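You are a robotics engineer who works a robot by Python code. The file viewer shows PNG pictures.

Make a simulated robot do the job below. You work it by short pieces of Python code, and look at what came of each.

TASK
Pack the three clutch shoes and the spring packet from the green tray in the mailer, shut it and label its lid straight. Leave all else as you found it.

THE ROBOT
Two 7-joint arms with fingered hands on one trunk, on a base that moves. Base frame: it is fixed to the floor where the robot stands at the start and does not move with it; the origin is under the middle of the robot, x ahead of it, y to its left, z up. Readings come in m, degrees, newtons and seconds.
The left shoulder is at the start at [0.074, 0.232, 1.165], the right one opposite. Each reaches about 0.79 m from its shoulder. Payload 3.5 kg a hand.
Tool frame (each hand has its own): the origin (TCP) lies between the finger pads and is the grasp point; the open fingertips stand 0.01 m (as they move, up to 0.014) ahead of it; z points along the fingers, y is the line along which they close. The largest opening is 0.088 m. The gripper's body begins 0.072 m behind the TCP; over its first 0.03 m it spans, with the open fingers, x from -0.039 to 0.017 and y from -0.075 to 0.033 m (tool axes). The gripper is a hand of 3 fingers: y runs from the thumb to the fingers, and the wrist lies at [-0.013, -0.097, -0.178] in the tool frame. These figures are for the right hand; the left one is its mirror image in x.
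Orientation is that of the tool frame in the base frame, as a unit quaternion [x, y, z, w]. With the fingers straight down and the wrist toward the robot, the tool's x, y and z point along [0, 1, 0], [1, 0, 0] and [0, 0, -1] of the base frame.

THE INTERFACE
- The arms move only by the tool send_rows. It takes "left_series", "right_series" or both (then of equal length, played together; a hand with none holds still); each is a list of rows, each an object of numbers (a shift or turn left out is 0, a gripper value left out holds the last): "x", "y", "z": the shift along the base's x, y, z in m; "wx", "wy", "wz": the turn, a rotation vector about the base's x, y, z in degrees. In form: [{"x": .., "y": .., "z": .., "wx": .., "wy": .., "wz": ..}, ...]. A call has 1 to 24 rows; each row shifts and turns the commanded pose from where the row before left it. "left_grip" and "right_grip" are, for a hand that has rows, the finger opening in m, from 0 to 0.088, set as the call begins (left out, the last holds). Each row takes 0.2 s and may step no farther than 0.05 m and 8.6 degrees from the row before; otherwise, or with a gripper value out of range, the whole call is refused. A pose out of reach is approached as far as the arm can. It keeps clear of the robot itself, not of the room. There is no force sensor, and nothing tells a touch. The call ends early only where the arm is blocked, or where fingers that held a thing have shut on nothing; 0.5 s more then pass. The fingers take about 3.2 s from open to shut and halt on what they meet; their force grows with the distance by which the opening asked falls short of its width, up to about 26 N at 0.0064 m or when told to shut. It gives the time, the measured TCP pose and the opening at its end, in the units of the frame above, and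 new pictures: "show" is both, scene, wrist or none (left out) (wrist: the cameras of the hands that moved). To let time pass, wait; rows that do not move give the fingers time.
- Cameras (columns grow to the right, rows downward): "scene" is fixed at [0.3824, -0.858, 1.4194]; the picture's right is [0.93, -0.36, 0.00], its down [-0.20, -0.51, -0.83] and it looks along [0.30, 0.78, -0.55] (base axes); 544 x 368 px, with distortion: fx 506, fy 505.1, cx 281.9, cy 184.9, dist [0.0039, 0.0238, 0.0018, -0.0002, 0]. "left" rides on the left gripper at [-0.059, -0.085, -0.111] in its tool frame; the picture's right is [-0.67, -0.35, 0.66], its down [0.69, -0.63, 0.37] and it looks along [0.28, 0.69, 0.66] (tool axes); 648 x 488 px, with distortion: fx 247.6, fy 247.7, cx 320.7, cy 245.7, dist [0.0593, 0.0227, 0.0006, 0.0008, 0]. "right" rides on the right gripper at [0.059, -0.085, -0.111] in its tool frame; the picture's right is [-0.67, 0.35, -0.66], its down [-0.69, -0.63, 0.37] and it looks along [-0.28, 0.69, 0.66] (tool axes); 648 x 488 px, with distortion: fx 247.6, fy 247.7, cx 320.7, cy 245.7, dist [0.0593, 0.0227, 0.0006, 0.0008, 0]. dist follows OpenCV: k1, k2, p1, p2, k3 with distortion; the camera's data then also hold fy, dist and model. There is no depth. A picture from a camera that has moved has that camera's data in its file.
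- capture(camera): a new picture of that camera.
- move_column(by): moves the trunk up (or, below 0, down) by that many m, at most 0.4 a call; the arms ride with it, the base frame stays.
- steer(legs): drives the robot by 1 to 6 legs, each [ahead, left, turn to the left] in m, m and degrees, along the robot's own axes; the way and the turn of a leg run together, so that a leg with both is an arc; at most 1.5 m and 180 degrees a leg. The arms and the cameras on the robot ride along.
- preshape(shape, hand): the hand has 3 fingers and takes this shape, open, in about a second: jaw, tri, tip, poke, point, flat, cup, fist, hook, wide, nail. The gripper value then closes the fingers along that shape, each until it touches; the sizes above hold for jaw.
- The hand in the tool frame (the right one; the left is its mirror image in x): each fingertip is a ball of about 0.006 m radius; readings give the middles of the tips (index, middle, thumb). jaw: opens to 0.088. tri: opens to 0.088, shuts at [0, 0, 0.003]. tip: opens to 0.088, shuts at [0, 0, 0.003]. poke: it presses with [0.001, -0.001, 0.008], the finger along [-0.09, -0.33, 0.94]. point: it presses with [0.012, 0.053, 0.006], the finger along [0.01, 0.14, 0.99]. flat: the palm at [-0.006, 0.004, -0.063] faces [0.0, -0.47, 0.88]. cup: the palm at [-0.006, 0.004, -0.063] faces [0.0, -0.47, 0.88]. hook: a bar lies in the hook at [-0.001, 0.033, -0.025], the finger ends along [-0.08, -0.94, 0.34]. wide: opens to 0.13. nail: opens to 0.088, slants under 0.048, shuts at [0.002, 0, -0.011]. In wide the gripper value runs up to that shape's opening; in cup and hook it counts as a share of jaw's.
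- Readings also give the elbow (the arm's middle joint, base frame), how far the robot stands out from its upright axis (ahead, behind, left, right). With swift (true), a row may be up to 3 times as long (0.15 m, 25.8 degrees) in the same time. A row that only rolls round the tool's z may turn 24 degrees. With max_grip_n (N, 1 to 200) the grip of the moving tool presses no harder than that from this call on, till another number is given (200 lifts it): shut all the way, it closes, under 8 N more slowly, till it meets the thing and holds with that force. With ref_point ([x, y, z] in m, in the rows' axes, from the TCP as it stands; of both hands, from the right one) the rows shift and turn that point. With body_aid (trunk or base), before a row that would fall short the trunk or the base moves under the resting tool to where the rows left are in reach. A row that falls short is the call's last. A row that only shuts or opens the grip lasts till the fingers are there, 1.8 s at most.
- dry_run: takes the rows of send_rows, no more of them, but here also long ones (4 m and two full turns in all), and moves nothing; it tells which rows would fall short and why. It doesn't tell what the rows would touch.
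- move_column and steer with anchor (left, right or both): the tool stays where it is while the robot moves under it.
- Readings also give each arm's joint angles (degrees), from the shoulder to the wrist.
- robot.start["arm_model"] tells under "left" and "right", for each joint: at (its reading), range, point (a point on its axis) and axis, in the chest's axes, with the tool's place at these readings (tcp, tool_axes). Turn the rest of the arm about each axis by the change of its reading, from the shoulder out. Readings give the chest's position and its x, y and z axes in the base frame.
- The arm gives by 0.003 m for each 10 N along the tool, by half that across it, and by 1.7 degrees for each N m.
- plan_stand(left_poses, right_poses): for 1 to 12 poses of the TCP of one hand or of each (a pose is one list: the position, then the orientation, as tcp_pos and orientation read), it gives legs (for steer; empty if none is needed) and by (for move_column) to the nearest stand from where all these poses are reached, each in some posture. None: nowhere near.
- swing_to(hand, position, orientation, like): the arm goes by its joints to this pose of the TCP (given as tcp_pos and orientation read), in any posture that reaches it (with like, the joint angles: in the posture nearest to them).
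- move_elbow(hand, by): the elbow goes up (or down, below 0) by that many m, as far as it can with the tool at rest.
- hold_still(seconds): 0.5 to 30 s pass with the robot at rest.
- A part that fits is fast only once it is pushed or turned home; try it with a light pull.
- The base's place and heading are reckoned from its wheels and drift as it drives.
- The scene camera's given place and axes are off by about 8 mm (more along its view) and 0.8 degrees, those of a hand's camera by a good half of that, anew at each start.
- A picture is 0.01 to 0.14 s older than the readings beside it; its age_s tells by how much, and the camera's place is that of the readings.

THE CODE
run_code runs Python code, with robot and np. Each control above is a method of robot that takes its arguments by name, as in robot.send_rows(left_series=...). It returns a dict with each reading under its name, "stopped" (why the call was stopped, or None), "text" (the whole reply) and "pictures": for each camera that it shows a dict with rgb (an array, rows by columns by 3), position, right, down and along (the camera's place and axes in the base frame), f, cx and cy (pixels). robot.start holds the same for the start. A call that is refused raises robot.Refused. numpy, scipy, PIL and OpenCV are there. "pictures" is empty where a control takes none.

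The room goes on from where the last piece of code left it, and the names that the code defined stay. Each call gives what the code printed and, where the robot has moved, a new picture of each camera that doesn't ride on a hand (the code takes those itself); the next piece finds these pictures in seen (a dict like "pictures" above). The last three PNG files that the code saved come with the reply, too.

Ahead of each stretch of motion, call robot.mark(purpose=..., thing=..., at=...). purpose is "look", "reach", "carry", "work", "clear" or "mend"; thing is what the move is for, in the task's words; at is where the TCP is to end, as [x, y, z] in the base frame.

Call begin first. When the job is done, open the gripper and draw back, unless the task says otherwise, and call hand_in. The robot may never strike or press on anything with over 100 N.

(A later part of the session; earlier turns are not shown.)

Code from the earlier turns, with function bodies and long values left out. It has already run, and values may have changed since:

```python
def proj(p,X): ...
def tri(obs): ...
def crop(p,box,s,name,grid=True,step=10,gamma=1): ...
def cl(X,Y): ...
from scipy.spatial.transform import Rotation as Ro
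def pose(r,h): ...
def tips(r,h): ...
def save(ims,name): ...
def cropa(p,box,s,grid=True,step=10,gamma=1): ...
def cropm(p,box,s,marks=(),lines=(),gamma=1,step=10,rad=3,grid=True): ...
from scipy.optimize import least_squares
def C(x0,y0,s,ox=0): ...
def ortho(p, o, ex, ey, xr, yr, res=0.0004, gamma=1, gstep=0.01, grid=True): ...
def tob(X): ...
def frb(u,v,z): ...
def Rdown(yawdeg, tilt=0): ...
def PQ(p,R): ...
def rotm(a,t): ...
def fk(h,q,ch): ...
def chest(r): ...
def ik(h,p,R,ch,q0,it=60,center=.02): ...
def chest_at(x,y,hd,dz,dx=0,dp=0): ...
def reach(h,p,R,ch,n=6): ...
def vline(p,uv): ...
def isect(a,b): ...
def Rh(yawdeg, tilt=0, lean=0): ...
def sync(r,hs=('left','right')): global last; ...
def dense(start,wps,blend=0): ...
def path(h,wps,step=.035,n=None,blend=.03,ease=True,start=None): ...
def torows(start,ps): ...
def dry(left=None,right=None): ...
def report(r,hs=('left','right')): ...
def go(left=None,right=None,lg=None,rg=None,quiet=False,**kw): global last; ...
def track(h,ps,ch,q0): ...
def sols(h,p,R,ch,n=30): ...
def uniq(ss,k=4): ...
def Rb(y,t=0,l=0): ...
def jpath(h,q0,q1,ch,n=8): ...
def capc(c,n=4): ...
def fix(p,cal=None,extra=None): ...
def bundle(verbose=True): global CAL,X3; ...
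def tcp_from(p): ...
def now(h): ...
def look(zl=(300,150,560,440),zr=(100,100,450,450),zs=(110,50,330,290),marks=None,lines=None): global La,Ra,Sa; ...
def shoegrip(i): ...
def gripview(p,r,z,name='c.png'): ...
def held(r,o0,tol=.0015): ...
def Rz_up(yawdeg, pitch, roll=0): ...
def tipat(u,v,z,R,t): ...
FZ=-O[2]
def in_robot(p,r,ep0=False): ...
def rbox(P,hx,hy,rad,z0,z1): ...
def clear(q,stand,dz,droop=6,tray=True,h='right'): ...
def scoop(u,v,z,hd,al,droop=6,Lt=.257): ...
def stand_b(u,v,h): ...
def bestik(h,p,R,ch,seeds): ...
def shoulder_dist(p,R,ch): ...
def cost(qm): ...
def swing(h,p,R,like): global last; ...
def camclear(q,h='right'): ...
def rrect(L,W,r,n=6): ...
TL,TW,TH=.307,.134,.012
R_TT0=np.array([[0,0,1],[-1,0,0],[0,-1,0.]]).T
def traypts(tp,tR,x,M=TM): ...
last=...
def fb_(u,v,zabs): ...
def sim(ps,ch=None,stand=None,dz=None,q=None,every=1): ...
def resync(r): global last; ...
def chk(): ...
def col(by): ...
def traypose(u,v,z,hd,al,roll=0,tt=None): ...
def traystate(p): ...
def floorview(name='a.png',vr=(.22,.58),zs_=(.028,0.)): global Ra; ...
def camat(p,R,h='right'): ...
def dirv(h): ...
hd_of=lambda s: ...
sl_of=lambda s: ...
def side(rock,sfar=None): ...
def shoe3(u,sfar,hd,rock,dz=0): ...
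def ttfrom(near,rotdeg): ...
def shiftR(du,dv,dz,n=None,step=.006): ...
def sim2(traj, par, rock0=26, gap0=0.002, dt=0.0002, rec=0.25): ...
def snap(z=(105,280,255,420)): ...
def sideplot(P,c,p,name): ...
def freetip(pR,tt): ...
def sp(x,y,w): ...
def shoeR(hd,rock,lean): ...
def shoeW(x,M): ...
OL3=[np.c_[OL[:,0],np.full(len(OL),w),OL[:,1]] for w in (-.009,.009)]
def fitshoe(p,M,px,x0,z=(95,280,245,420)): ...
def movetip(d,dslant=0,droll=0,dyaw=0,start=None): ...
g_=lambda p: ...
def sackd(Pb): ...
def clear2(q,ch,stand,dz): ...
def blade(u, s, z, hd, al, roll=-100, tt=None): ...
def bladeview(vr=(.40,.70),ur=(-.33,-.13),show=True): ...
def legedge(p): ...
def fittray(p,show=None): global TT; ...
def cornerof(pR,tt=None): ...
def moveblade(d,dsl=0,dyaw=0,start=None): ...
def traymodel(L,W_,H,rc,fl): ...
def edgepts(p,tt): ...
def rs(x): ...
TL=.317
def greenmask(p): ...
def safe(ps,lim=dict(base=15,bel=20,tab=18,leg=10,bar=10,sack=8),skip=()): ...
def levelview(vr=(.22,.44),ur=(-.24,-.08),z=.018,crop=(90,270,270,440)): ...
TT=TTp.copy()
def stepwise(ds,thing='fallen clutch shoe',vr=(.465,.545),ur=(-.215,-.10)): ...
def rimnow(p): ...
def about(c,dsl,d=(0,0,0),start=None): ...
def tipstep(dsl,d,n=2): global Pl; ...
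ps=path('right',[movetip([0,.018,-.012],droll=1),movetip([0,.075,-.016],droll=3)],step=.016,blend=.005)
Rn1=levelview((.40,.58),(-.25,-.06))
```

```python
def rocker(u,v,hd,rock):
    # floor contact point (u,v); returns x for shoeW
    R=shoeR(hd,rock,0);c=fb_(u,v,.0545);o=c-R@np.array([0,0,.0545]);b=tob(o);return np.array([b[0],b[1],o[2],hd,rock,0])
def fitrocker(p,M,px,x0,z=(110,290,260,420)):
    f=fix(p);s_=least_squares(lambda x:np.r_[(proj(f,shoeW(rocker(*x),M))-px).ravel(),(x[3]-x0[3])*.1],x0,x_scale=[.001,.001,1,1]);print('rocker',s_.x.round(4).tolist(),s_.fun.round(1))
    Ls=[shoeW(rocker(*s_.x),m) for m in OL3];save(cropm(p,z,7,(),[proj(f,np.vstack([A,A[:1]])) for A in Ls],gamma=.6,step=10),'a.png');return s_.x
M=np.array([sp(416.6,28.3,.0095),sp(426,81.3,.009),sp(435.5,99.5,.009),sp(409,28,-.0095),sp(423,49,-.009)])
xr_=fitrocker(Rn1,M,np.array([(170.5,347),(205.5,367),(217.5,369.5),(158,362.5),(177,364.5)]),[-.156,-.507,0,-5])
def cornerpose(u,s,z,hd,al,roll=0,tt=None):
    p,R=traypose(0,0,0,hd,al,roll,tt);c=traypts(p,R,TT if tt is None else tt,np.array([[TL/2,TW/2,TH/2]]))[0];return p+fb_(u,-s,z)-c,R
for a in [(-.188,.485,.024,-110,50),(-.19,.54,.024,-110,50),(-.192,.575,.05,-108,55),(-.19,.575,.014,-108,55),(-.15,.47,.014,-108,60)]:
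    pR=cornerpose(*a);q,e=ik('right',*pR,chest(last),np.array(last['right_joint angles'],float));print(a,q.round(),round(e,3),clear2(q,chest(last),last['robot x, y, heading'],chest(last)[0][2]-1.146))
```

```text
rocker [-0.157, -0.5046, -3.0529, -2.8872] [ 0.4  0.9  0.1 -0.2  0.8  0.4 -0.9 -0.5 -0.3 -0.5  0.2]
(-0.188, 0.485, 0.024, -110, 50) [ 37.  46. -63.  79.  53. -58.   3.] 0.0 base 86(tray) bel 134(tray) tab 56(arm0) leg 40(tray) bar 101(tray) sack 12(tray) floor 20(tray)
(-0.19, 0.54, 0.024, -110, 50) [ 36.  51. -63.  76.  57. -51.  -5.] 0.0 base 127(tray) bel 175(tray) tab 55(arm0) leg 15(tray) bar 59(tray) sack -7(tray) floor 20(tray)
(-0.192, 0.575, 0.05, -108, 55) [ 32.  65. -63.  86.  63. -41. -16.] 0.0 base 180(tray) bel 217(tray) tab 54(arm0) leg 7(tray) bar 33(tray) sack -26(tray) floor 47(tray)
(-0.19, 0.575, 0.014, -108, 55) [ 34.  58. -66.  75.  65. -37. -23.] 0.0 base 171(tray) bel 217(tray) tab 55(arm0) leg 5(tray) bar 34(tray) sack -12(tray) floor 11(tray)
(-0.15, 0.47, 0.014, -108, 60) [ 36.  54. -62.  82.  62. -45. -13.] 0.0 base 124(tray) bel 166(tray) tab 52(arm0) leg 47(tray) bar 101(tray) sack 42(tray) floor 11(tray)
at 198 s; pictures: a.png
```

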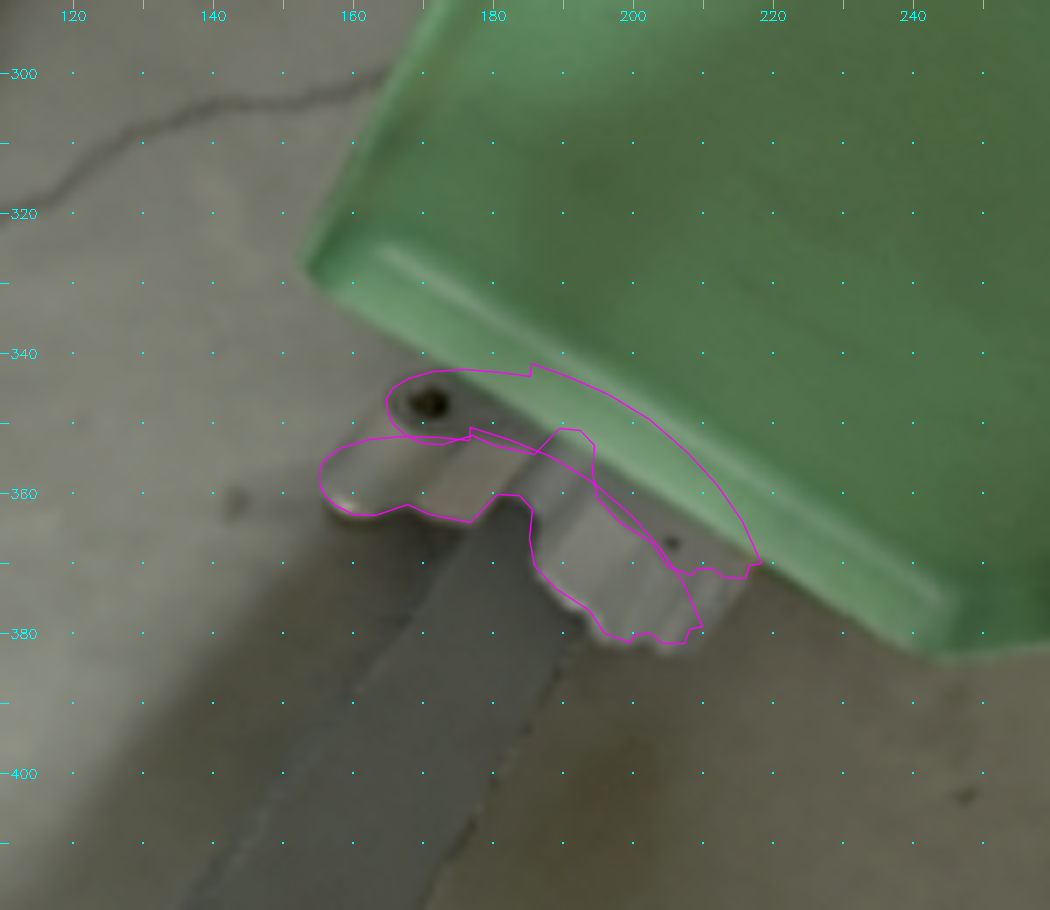

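```python
ps=path('right',[cornerpose(-.165,.46,.045,-110,48),cornerpose(-.185,.482,.028,-121,52)],step=.022,blend=.02)
ps+=path('right',[cornerpose(-.189,.505,.028,-121,52),cornerpose(-.191,.526,.028,-122,52)],step=.008,blend=.005,start=ps[-1])
safe(ps);robot.mark(purpose='mend',thing='fallen clutch shoe',at=[float(x) for x in ps[-1][0]])
go(None,ps)
Rn2=levelview((.40,.58),(-.25,-.06),z=.028,crop=(150,290,330,460))
```

```text
worst {'base': (86, 'tray'), 'bel': (133, 'tray'), 'tab': (41, 'arm0'), 'leg': (18, 'tray'), 'bar': (57, 'tray'), 'sack': (11, 'tray'), 'floor': (24, 'tray')} end q [ 35.  50. -55.  74.  63. -54.  -3.] end tab (56, 'arm0')
t 201.7 stopped None
right [ 0.4939 -0.4104  0.2246] box [-164.2 -354.7 -579.7] err mm [-0.4  0.1  1.8] deg [-0.3  0.  -0.1] open 0.0043 q [36.1, 51.1, -56.7, 75.8, 62.7, -53.8, -0.9] elbow [0.4087, -0.5184, 0.645]
tray in tool: near end [4.6, -1.7, -65.2] tip [-16.8, 5.3, 251.0] rot deg [-1.36 -3.84  2.74] rms 0.73
tip [-255.7 -478.6   27.7] corner z [28.3 27.1] heading -127.2 slant 51.9
[[0.0064, 0.0083, 0.003], [-0.0092, 0.0064, 0.0022], [0.0016, -0.0052, 0.0022]]
base 147(tray) bel 194(tray) tab 54(arm0) leg 31(tray) bar 61(tray) sack 7(tray) floor 27(tray)
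at 202 s; pictures: scene, a.png, b.png
```

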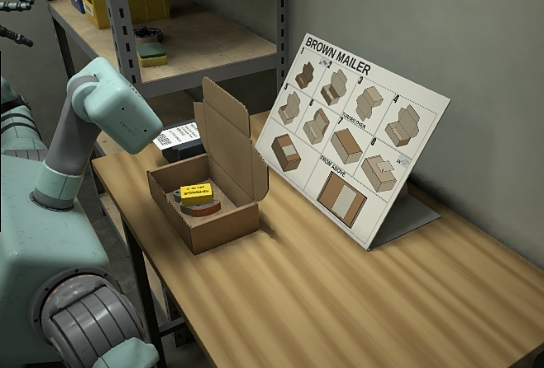

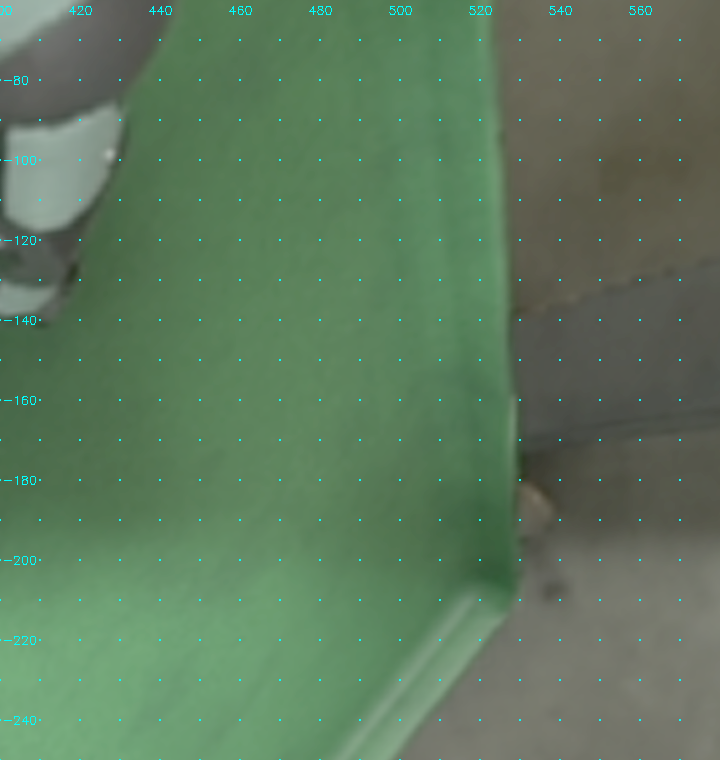

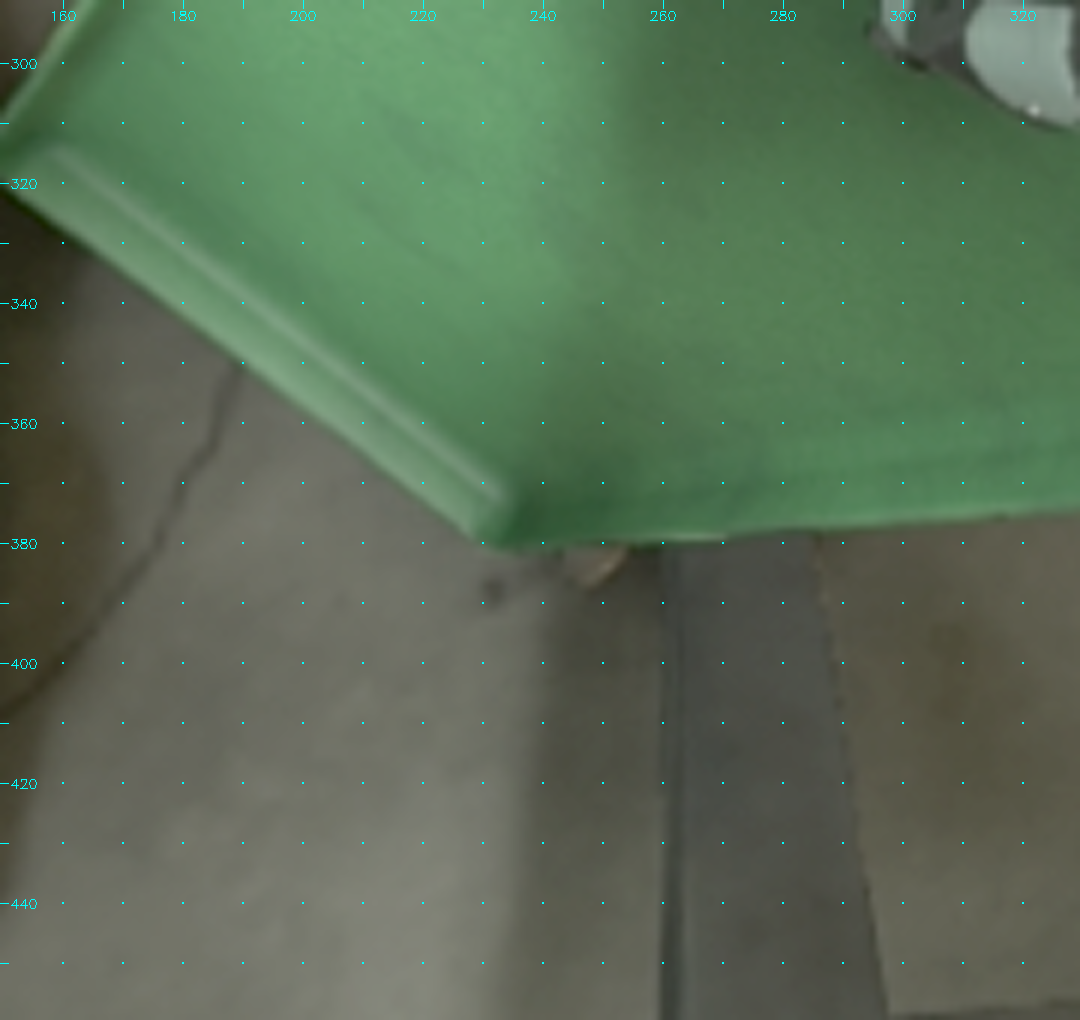

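```python
ps=path('right',[cornerpose(-.203,.518,.054,-132,55),cornerpose(-.209,.550,.054,-137,58),cornerpose(-.209,.550,.018,-137,58)],step=.014,blend=.008)
safe(ps,lim=dict(base=15,bel=20,tab=22,leg=0,bar=10,sack=4));robot.mark(purpose='mend',thing='fallen clutch shoe',at=[float(x) for x in ps[-1][0]])
go(None,ps)
Rn3=levelview((.40,.58),(-.25,-.06),z=.028,crop=None)
print((tob(cornerof(tcp_from(Rn3)))-[0,0,FZ]).round(4))
```

```text
worst {'base': (153, 'tray'), 'bel': (199, 'tray'), 'tab': (52, 'arm0'), 'leg': (8, 'tray'), 'bar': (27, 'tray'), 'sack': (3, 'tray'), 'floor': (15, 'tray')} end q [ 33.  55. -51.  69.  76. -43. -15.] end tab (59, 'arm0')
Traceback (most recent call last):
  File "code148", line 3, in <module>
    safe(ps,lim=dict(base=15,bel=20,tab=22,leg=0,bar=10,sack=4));robot.mark(purpose='mend',thing='fallen clutch shoe',at=[float(x) for x in ps[-1][0]])
    ~~~~^^^^^^^^^^^^^^^^^^^^^^^^^^^^^^^^^^^^^^^^^^^^^^^^^^^^^^^^
  File "code126", line 14, in safe
    if (k,worst[k][1]) not in skip: assert worst[k][0]>=min(l,c0[k][0]-1),(k,worst[k])
                                           ^^^^^^^^^^^^^^^^^^^^^^^^^^^^^^
AssertionError: ('sack', (3, 'tray'))
at 202 s; pictures: none, as the robot has not moved
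```

```python
ps=path('right',[cornerpose(-.198,.513,.054,-135,55),cornerpose(-.209,.550,.052,-139,58),cornerpose(-.209,.550,.018,-138,58)],step=.014,blend=.008)
safe(ps,lim=dict(base=15,bel=20,tab=22,leg=0,bar=10,sack=5));robot.mark(purpose='mend',thing='fallen clutch shoe',at=[float(x) for x in ps[-1][0]])
go(None,ps)
Rn3=levelview((.40,.58),(-.25,-.06),z=.028,crop=None)
print((tob(cornerof(tcp_from(Rn3)))-[0,0,FZ]).round(4))
```

```text
worst {'base': (154, 'tray'), 'bel': (201, 'tray'), 'tab': (50, 'arm0'), 'leg': (7, 'tray'), 'bar': (25, 'tray'), 'sack': (8, 'tray'), 'floor': (15, 'tray')} end q [ 33.  55. -50.  69.  76. -43. -15.] end tab (59, 'arm0')
t 204.0 stopped None
right [ 0.5171 -0.4599  0.2292] box [-151.3 -407.9 -575.1] err mm [-0.6 -0.4  1.2] deg [0.1 0.2 0. ] open 0.0044 q [32.9, 55.8, -51.2, 70.0, 76.3, -42.8, -14.1] elbow [0.4016, -0.5407, 0.6637]
tray in tool: near end [5.6, -1.3, -65.0] tip [-22.7, 3.8, 250.7] rot deg [-1.   -5.11  1.76] rms 0.8
tip [-246.1 -502.    18.3] corner z [18.8 17.8] heading -136.4 slant 57.6
[[0.0061, 0.0066, 0.0029], [-0.0092, 0.0064, 0.0022], [0.0006, -0.0052, 0.0021]]
base 199(tray) bel 232(arm0) tab 57(arm0) leg 4(tray) bar 24(tray) sack 18(tray) floor 19(tray)
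[-0.2033 -0.5551  0.0201]
at 204 s; pictures: scene, a.png
```

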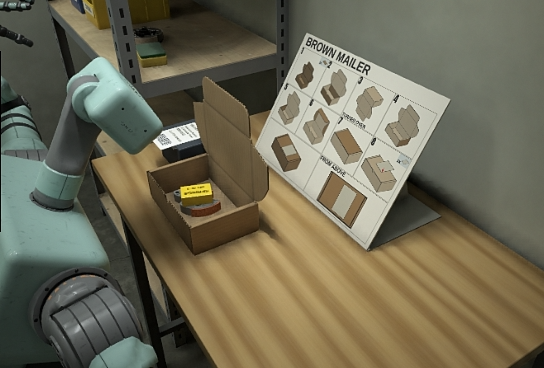

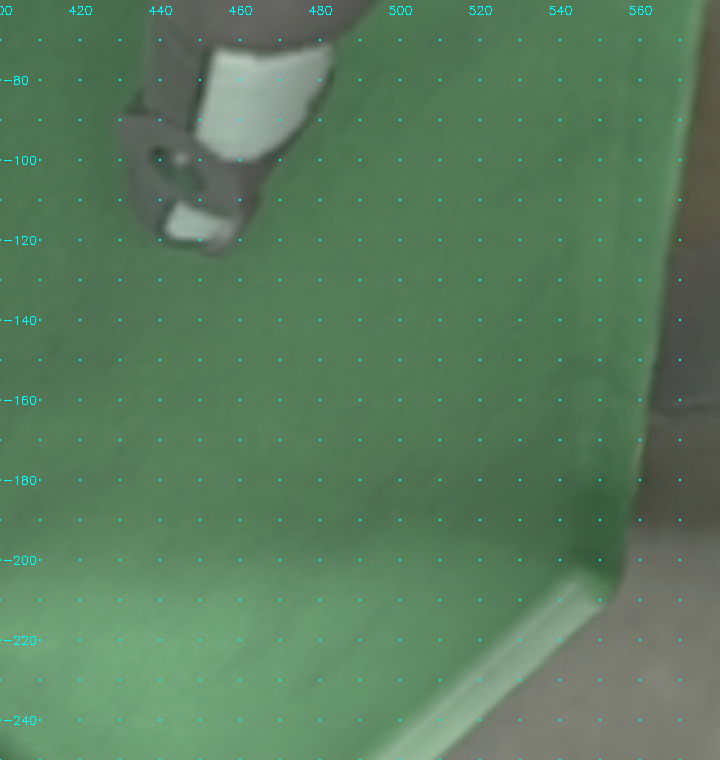

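```python
def cmove(d,dyaw=0,dsl=0,start=None): return moveblade(d,dsl,dyaw,start)
dv=-dirv(-136)
g1=cmove([dv[0]*.058,dv[1]*.058,-.002])
ps=path('right',[g1],step=.009)
ps+=path('right',[cmove([-dv[0]*.018,-dv[1]*.018,.012],start=g1),cmove([-.02,-.005,.04],start=g1),cmove([-.01,.085,.04],dyaw=22,start=g1)],step=.02,blend=.01,start=g1)
safe(ps,lim=dict(base=15,bel=20,tab=25,leg=0,bar=10,sack=5));robot.mark(purpose='mend',thing='fallen clutch shoe',at=[float(x) for x in ps[-1][0]])
go(None,ps)
Rn4=levelview((.38,.58),(-.22,-.04),z=.028,crop=(130,300,350,488))
```

```text
worst {'base': (91, 'tray'), 'bel': (128, 'tray'), 'tab': (45, 'arm0'), 'leg': (3, 'tray'), 'bar': (23, 'tray'), 'sack': (24, 'tray'), 'floor': (13, 'tray')} end q [ 33.  51. -56.  94.  55. -62.   5.] end tab (61, 'arm0')
t 208.2 stopped None
right [ 0.4628 -0.3324  0.2666] box [-179.2 -272.1 -537.7] err mm [-1.5  0.4  0.6] deg [-0.3  0.3 -0. ] open 0.0023 q [34.4, 52.1, -57.7, 95.3, 55.3, -62.3, 6.6] elbow [0.4024, -0.5282, 0.65]
tray in tool: near end [2.8, -0.4, -64.7] tip [-13.4, 2.2, 251.9] rot deg [-0.44 -2.94 -1.34] rms 0.85
tip [-241.1 -393.    57.2] corner z [53.4 60.9] heading -113.2 slant 56.9
[[0.0061, 0.0066, 0.0029], [-0.0094, 0.0079, 0.0029], [-0.0001, -0.0039, 0.002]]
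base 92(tray) bel 130(tray) tab 57(arm0) leg 83(arm1) bar 126(tray) sack 20(tray) floor 55(tray)
at 208 s; pictures: scene, a.png, b.png
```

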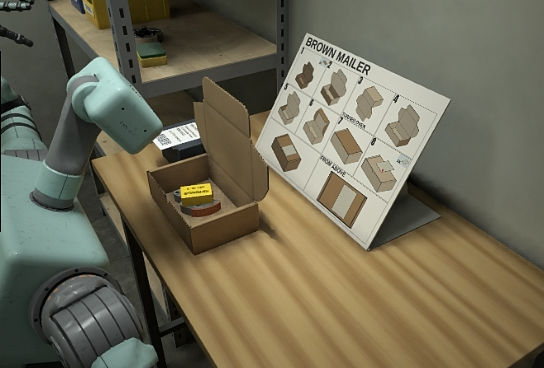

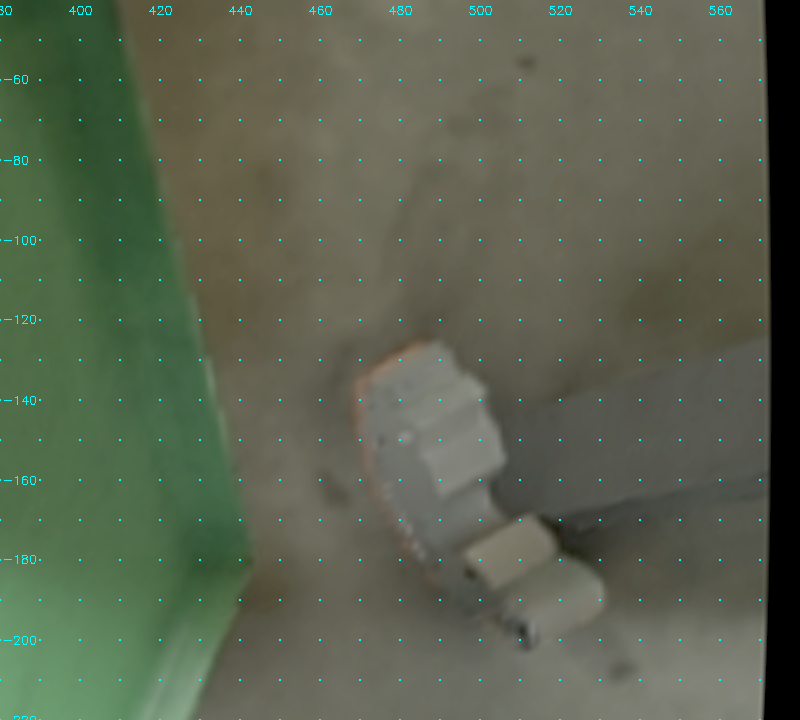

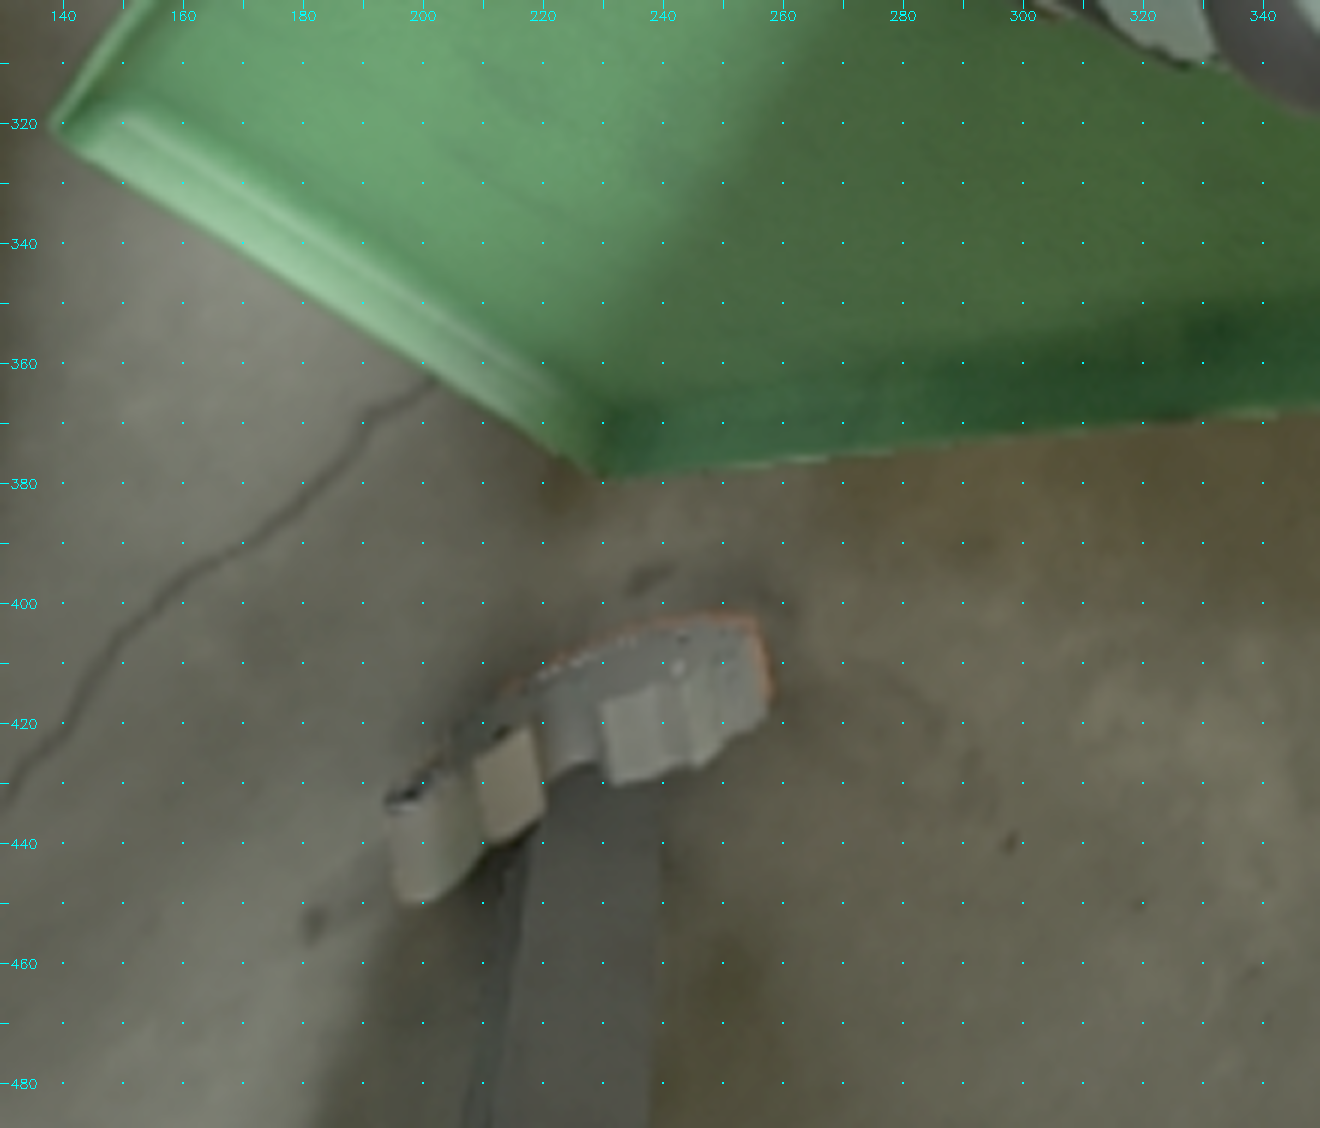

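```python
M=np.array([sp(416.6,28.3,.0095),sp(437,81.2,.009),sp(435.5,99.5,.009),sp(435.5,99.5,-.009),sp(423,49,.009),sp(423,49,-.009),sp(425.4,42.3,.009)])
xr_=fitrocker(Rn4,M,np.array([(197,432.3),(243.3,406),(255,402),(258,415.5),(217.3,420.5),(220.5,435.5),(213.3,422)]),[-.16,-.503,29,-3],z=(170,370,290,470))
hd=xr_[2]-180;dv=dirv(hd);nv=dirv(hd+90);cc=xr_[:2]+dv*.066+nv*.004;print(hd,cc)
ps=path('right',[cornerpose(cc[0]+.012,-cc[1]-.025,.056,hd+4,62),cornerpose(cc[0],-cc[1],.052,hd,66),cornerpose(cc[0],-cc[1],.015,hd,68)],step=.02,blend=.008)
safe(ps,lim=dict(base=15,bel=20,tab=22,leg=3,bar=10,sack=5));robot.mark(purpose='mend',thing='fallen clutch shoe',at=[float(x) for x in ps[-1][0]])
sim(ps[-1:])
go(None,ps)
def st():
    p=capc('right',6);fittray(p);traystate(p);print('corner',((tob(cornerof(tcp_from(p)))-[0,0,FZ])*1000).round(1),last['right_fingertips']);print(clear2(np.array(last['right_joint angles']),chest(last),last['robot x, y, heading'],chest(last)[0][2]-1.146));return p
p=st()
```

```text
rocker [-0.165, -0.5026, 30.4784, -8.5369] [ 2.1 -1.  -0.5  0.2  0.3  0.4 -0.1 -0.9 -0.3  1.4 -0.8 -0.5 -0.9  0.5
 -0.6]
-149.5216125402611 [-0.21986456 -0.5395496 ]
worst {'base': (98, 'tray'), 'bel': (138, 'tray'), 'tab': (58, 'arm0'), 'leg': (12, 'tray'), 'bar': (26, 'tray'), 'sack': (18, 'tray'), 'floor': (13, 'tray')} end q [ 22.  63. -48.  76.  73. -22.  -9.] end tab (77, 'arm0')
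0 [-0.17 -0.43  0.25] [ 25.  64. -53.  77.  72. -20.  -7.] 0.0 base 211(tray) bel 250(h6) tab 70(arm0) leg 12(tray) bar 26(tray) sack 34(tray) floor 13(tray)
t 211.7 stopped None
right [ 0.5032 -0.4854  0.2472] box [-170.  -430.1 -557.1] err mm [-2.2  0.2  0.5] deg [-0.3 -0.  -0.1] open 0.0033 q [21.8, 63.4, -47.3, 78.3, 69.6, -22.7, -5.3] elbow [0.3693, -0.5798, 0.6999]
tray in tool: near end [2.6, -0.6, -64.9] tip [-12.0, 1.4, 251.7] rot deg [-0.35 -2.64 -0.7 ] rms 0.7
tip [-249.6 -478.5   16.6] corner z [16.9 16.4] heading -150.3 slant 67.8
corner [-220.1 -540.4   18.2] [[0.0061, 0.0066, 0.0029], [-0.0086, 0.0076, 0.0025], [0.0013, -0.0048, 0.0022]]
base 211(tray) bel 249(h6) tab 78(arm0) leg 12(tray) bar 26(tray) sack 31(tray) floor 17(tray)
at 212 s; pictures: scene, a.png
```

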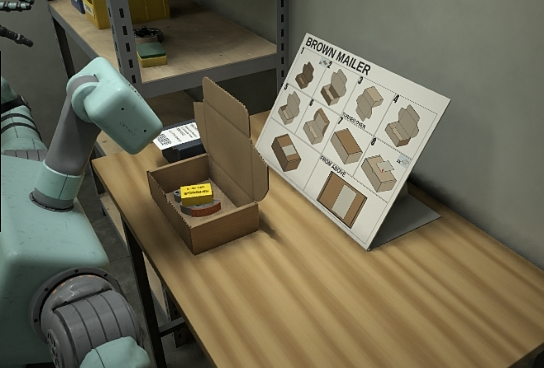

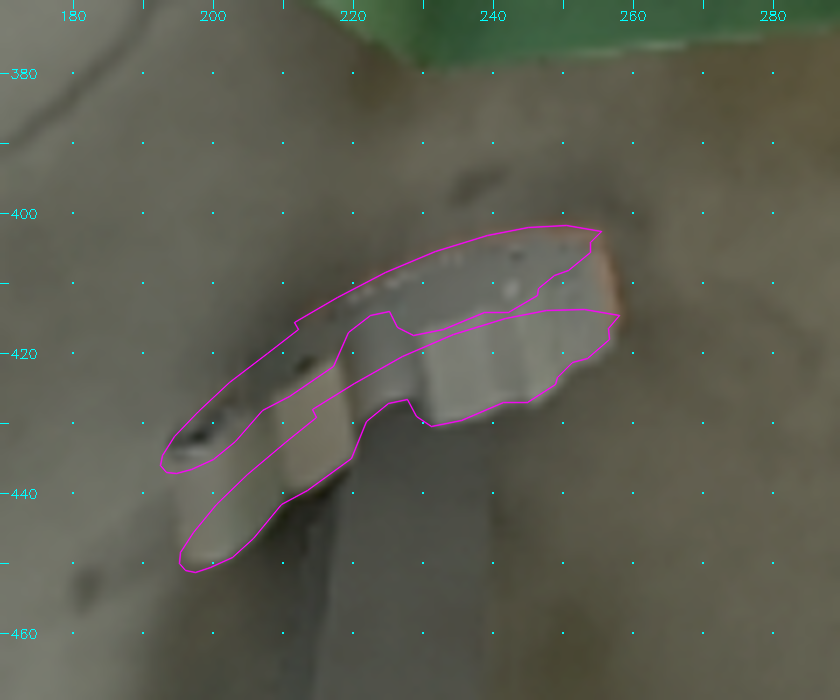

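```python
def dragstep(l,lat=0,dsl=0,dz=0,dyaw=0,droll=0):
    d=-dv*l+nv*lat;g=cmove([d[0],d[1],dz],dyaw,dsl)
    if droll:
        c=cornerof(g);ax=g[1]@(Ro.from_rotvec(TT[3:]).as_matrix()@R_TT0)[:,0];Q=rotm(ax,np.radians(droll));g=(c+Q@(g[0]-c),Q@g[1])
    ps=path('right',[g],step=.01,ease=False)
    safe(ps,lim=dict(base=15,bel=20,tab=22,leg=3,bar=10,sack=5));robot.mark(purpose='mend',thing='fallen clutch shoe',at=[float(x) for x in g[0]])
    go(None,ps,quiet=True);return st()
p=dragstep(.022,.005);p=dragstep(.018)
```

```text
worst {'base': (213, 'tray'), 'bel': (251, 'arm0'), 'tab': (69, 'arm0'), 'leg': (8, 'tray'), 'bar': (21, 'tray'), 'sack': (37, 'arm1'), 'floor': (13, 'tray')} end q [ 26.  62. -49.  75.  74. -25.  -8.] end tab (69, 'arm0')
tray in tool: near end [2.2, 1.2, -64.2] tip [-10.8, -4.9, 252.5] rot deg [ 1.11 -2.36  0.62] rms 0.76
tip [-234.7 -474.8   18. ] corner z [18.5 17.4] heading -151.6 slant 66.2
corner [-207.5 -537.    18.8] [[0.0061, 0.0066, 0.0029], [-0.0086, 0.0076, 0.0025], [0.0013, -0.0048, 0.0022]]
base 214(tray) bel 253(h6) tab 71(arm0) leg 9(tray) bar 23(tray) sack 42(arm1) floor 19(tray)
worst {'base': (215, 'tray'), 'bel': (247, 'arm0'), 'tab': (65, 'arm0'), 'leg': (9, 'tray'), 'bar': (22, 'tray'), 'sack': (45, 'arm1'), 'floor': (15, 'tray')} end q [ 28.  60. -48.  74.  73. -27.  -6.] end tab (65, 'arm0')
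tray in tool: near end [2.4, 5.2, -63.9] tip [-11.3, -20.2, 251.7] rot deg [ 4.57 -2.55  1.84] rms 0.79
tip [-230.6 -470.9   24.2] corner z [25.3 23.1] heading -152.7 slant 62.9
corner [-204.4 -533.8   26.5] [[0.0061, 0.0066, 0.0029], [-0.0091, 0.0074, 0.0019], [0.0013, -0.0048, 0.0022]]
base 214(tray) bel 249(arm0) tab 66(arm0) leg 9(tray) bar 23(tray) sack 48(arm1) floor 24(tray)
at 214 s; pictures: scene
```

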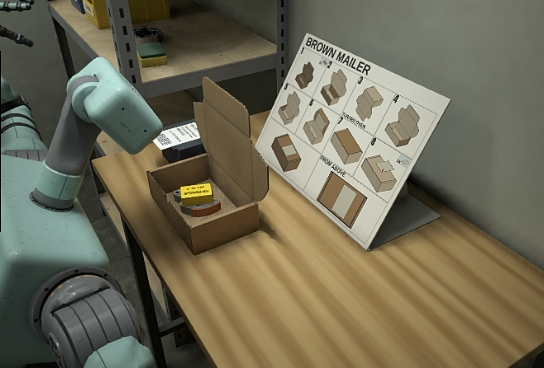

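```python
p=dragstep(.02,0,6,-.014);p=dragstep(.018,0,3,-.004)
```

```text
worst {'base': (214, 'tray'), 'bel': (248, 'arm0'), 'tab': (67, 'arm0'), 'leg': (9, 'tray'), 'bar': (23, 'tray'), 'sack': (37, 'arm1'), 'floor': (8, 'tray')} end q [ 25.  61. -49.  74.  81. -17. -19.] end tab (71, 'arm0')
tray in tool: near end [2.3, 10.6, -63.0] tip [-10.1, -40.7, 249.6] rot deg [ 9.27 -2.47  2.77] rms 0.72
tip [-232.1 -468.8   21. ] corner z [22.  19.9] heading -153.5 slant 63.8
corner [-207.1 -531.4   23.3] [[0.0061, 0.0066, 0.0029], [-0.0091, 0.0074, 0.0019], [0.0013, -0.0048, 0.0022]]
base 211(tray) bel 252(h6) tab 69(arm0) leg 12(tray) bar 26(tray) sack 41(arm1) floor 20(tray)
worst {'base': (213, 'tray'), 'bel': (252, 'arm0'), 'tab': (67, 'arm0'), 'leg': (10, 'tray'), 'bar': (24, 'tray'), 'sack': (40, 'arm1'), 'floor': (12, 'tray')} end q [ 26.  62. -52.  74.  88. -12. -27.] end tab (68, 'arm0')
tray in tool: near end [1.1, 14.5, -61.9] tip [-4.7, -55.6, 247.2] rot deg [12.73 -1.54  4.33] rms 0.56
tip [-229.4 -462.7   20.9] corner z [21.8 20. ] heading -155.3 slant 63.6
corner [-206.4 -526.4   23. ] [[0.0061, 0.0066, 0.0029], [-0.0091, 0.0074, 0.0019], [0.0013, -0.0048, 0.0022]]
base 208(tray) bel 251(h6) tab 70(arm0) leg 15(tray) bar 28(tray) sack 39(arm1) floor 22(tray)
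at 216 s; pictures: scene
```

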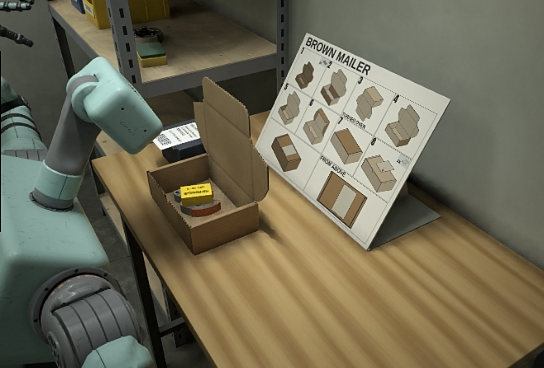

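```python
p=dragstep(.016,.003,0,-.006)
```

```text
worst {'base': (211, 'tray'), 'bel': (245, 'arm0'), 'tab': (63, 'arm0'), 'leg': (13, 'tray'), 'bar': (26, 'tray'), 'sack': (43, 'arm1'), 'floor': (12, 'tray')} end q [ 29.  60. -52.  71.  90. -13. -29.] end tab (63, 'arm0')
tray in tool: near end [-0.2, 13.2, -61.9] tip [-1.6, -51.7, 248.4] rot deg [11.74 -1.51 12.26] rms 0.54
tip [-214.5 -452.2   14.2] corner z [18.  10.4] heading -162.7 slant 64.3
corner [-199.5 -519.1   18.9] [[0.0045, 0.0085, 0.003], [-0.0091, 0.0074, 0.0019], [0.0006, -0.0047, 0.0015]]
base 206(tray) bel 248(arm0) tab 64(arm0) leg 18(tray) bar 31(tray) sack 44(arm1) floor 12(tray)
at 216 s; pictures: scene
```

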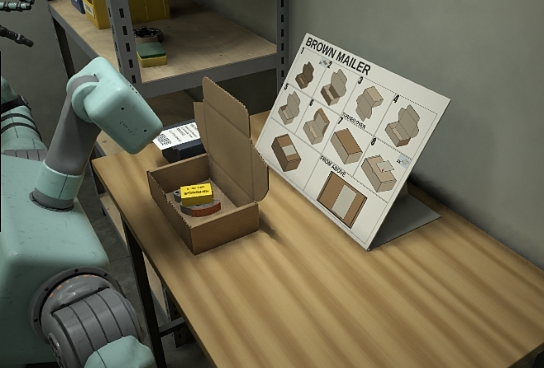

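```python
p=dragstep(.012,.006,0,-.002,droll=-13);p=dragstep(.016,.003,0,0,droll=-3)
```

```text
worst {'base': (208, 'tray'), 'bel': (228, 'arm0'), 'tab': (62, 'arm0'), 'leg': (0, 'arm2'), 'bar': (26, 'tray'), 'sack': (33, 'arm1'), 'floor': (9, 'tray')} end q [ 26.  54. -37.  63. 114. -35. -60.] end tab (74, 'arm0')
Traceback (most recent call last):
  File "code155", line 2, in <module>
    p=dragstep(.012,.006,0,-.002,droll=-13);p=dragstep(.016,.003,0,0,droll=-3)
  File "code152", line 7, in dragstep
    safe(ps,lim=dict(base=15,bel=20,tab=22,leg=3,bar=10,sack=5));robot.mark(purpose='mend',thing='fallen clutch shoe',at=[float(x) for x in g[0]])
    ~~~~^^^^^^^^^^^^^^^^^^^^^^^^^^^^^^^^^^^^^^^^^^^^^^^^^^^^^^^^
  File "code126", line 14, in safe
    if (k,worst[k][1]) not in skip: assert worst[k][0]>=min(l,c0[k][0]-1),(k,worst[k])
                                           ^^^^^^^^^^^^^^^^^^^^^^^^^^^^^^
AssertionError: ('leg', (0, 'arm2'))
at 216 s; pictures: none, as the robot has not moved
```

```python
import inspect, time
p=st()
save(cropm(p,(0,0,648,488),2,(),(),gamma=.6,step=50),'a.png')
s=capc('scene',4)
save(cropm(s,(0,0,544,368),2,(),(),gamma=.8,step=50),'b.png')
l=capc('left',4)
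save(cropm(l,(0,0,648,488),2,(),(),gamma=.6,step=50),'c.png')
print(TL,TW,TH,dv,nv)
```

```text
tray in tool: near end [-0.2, 13.2, -61.8] tip [-1.6, -51.7, 248.4] rot deg [11.75 -1.51 12.24] rms 0.52
tip [-214.5 -452.2   14.2] corner z [18.  10.4] heading -162.7 slant 64.3
corner [-199.5 -519.1   18.9] [[0.0045, 0.0085, 0.003], [-0.0091, 0.0074, 0.0019], [0.0006, -0.0047, 0.0015]]
base 206(tray) bel 248(arm0) tab 64(arm0) leg 18(tray) bar 31(tray) sack 44(arm1) floor 12(tray)
0.317 0.134 0.012 [-0.86182055 -0.50721331] [ 0.50721331 -0.86182055]
at 216 s; pictures: a.png, b.png, c.png
```

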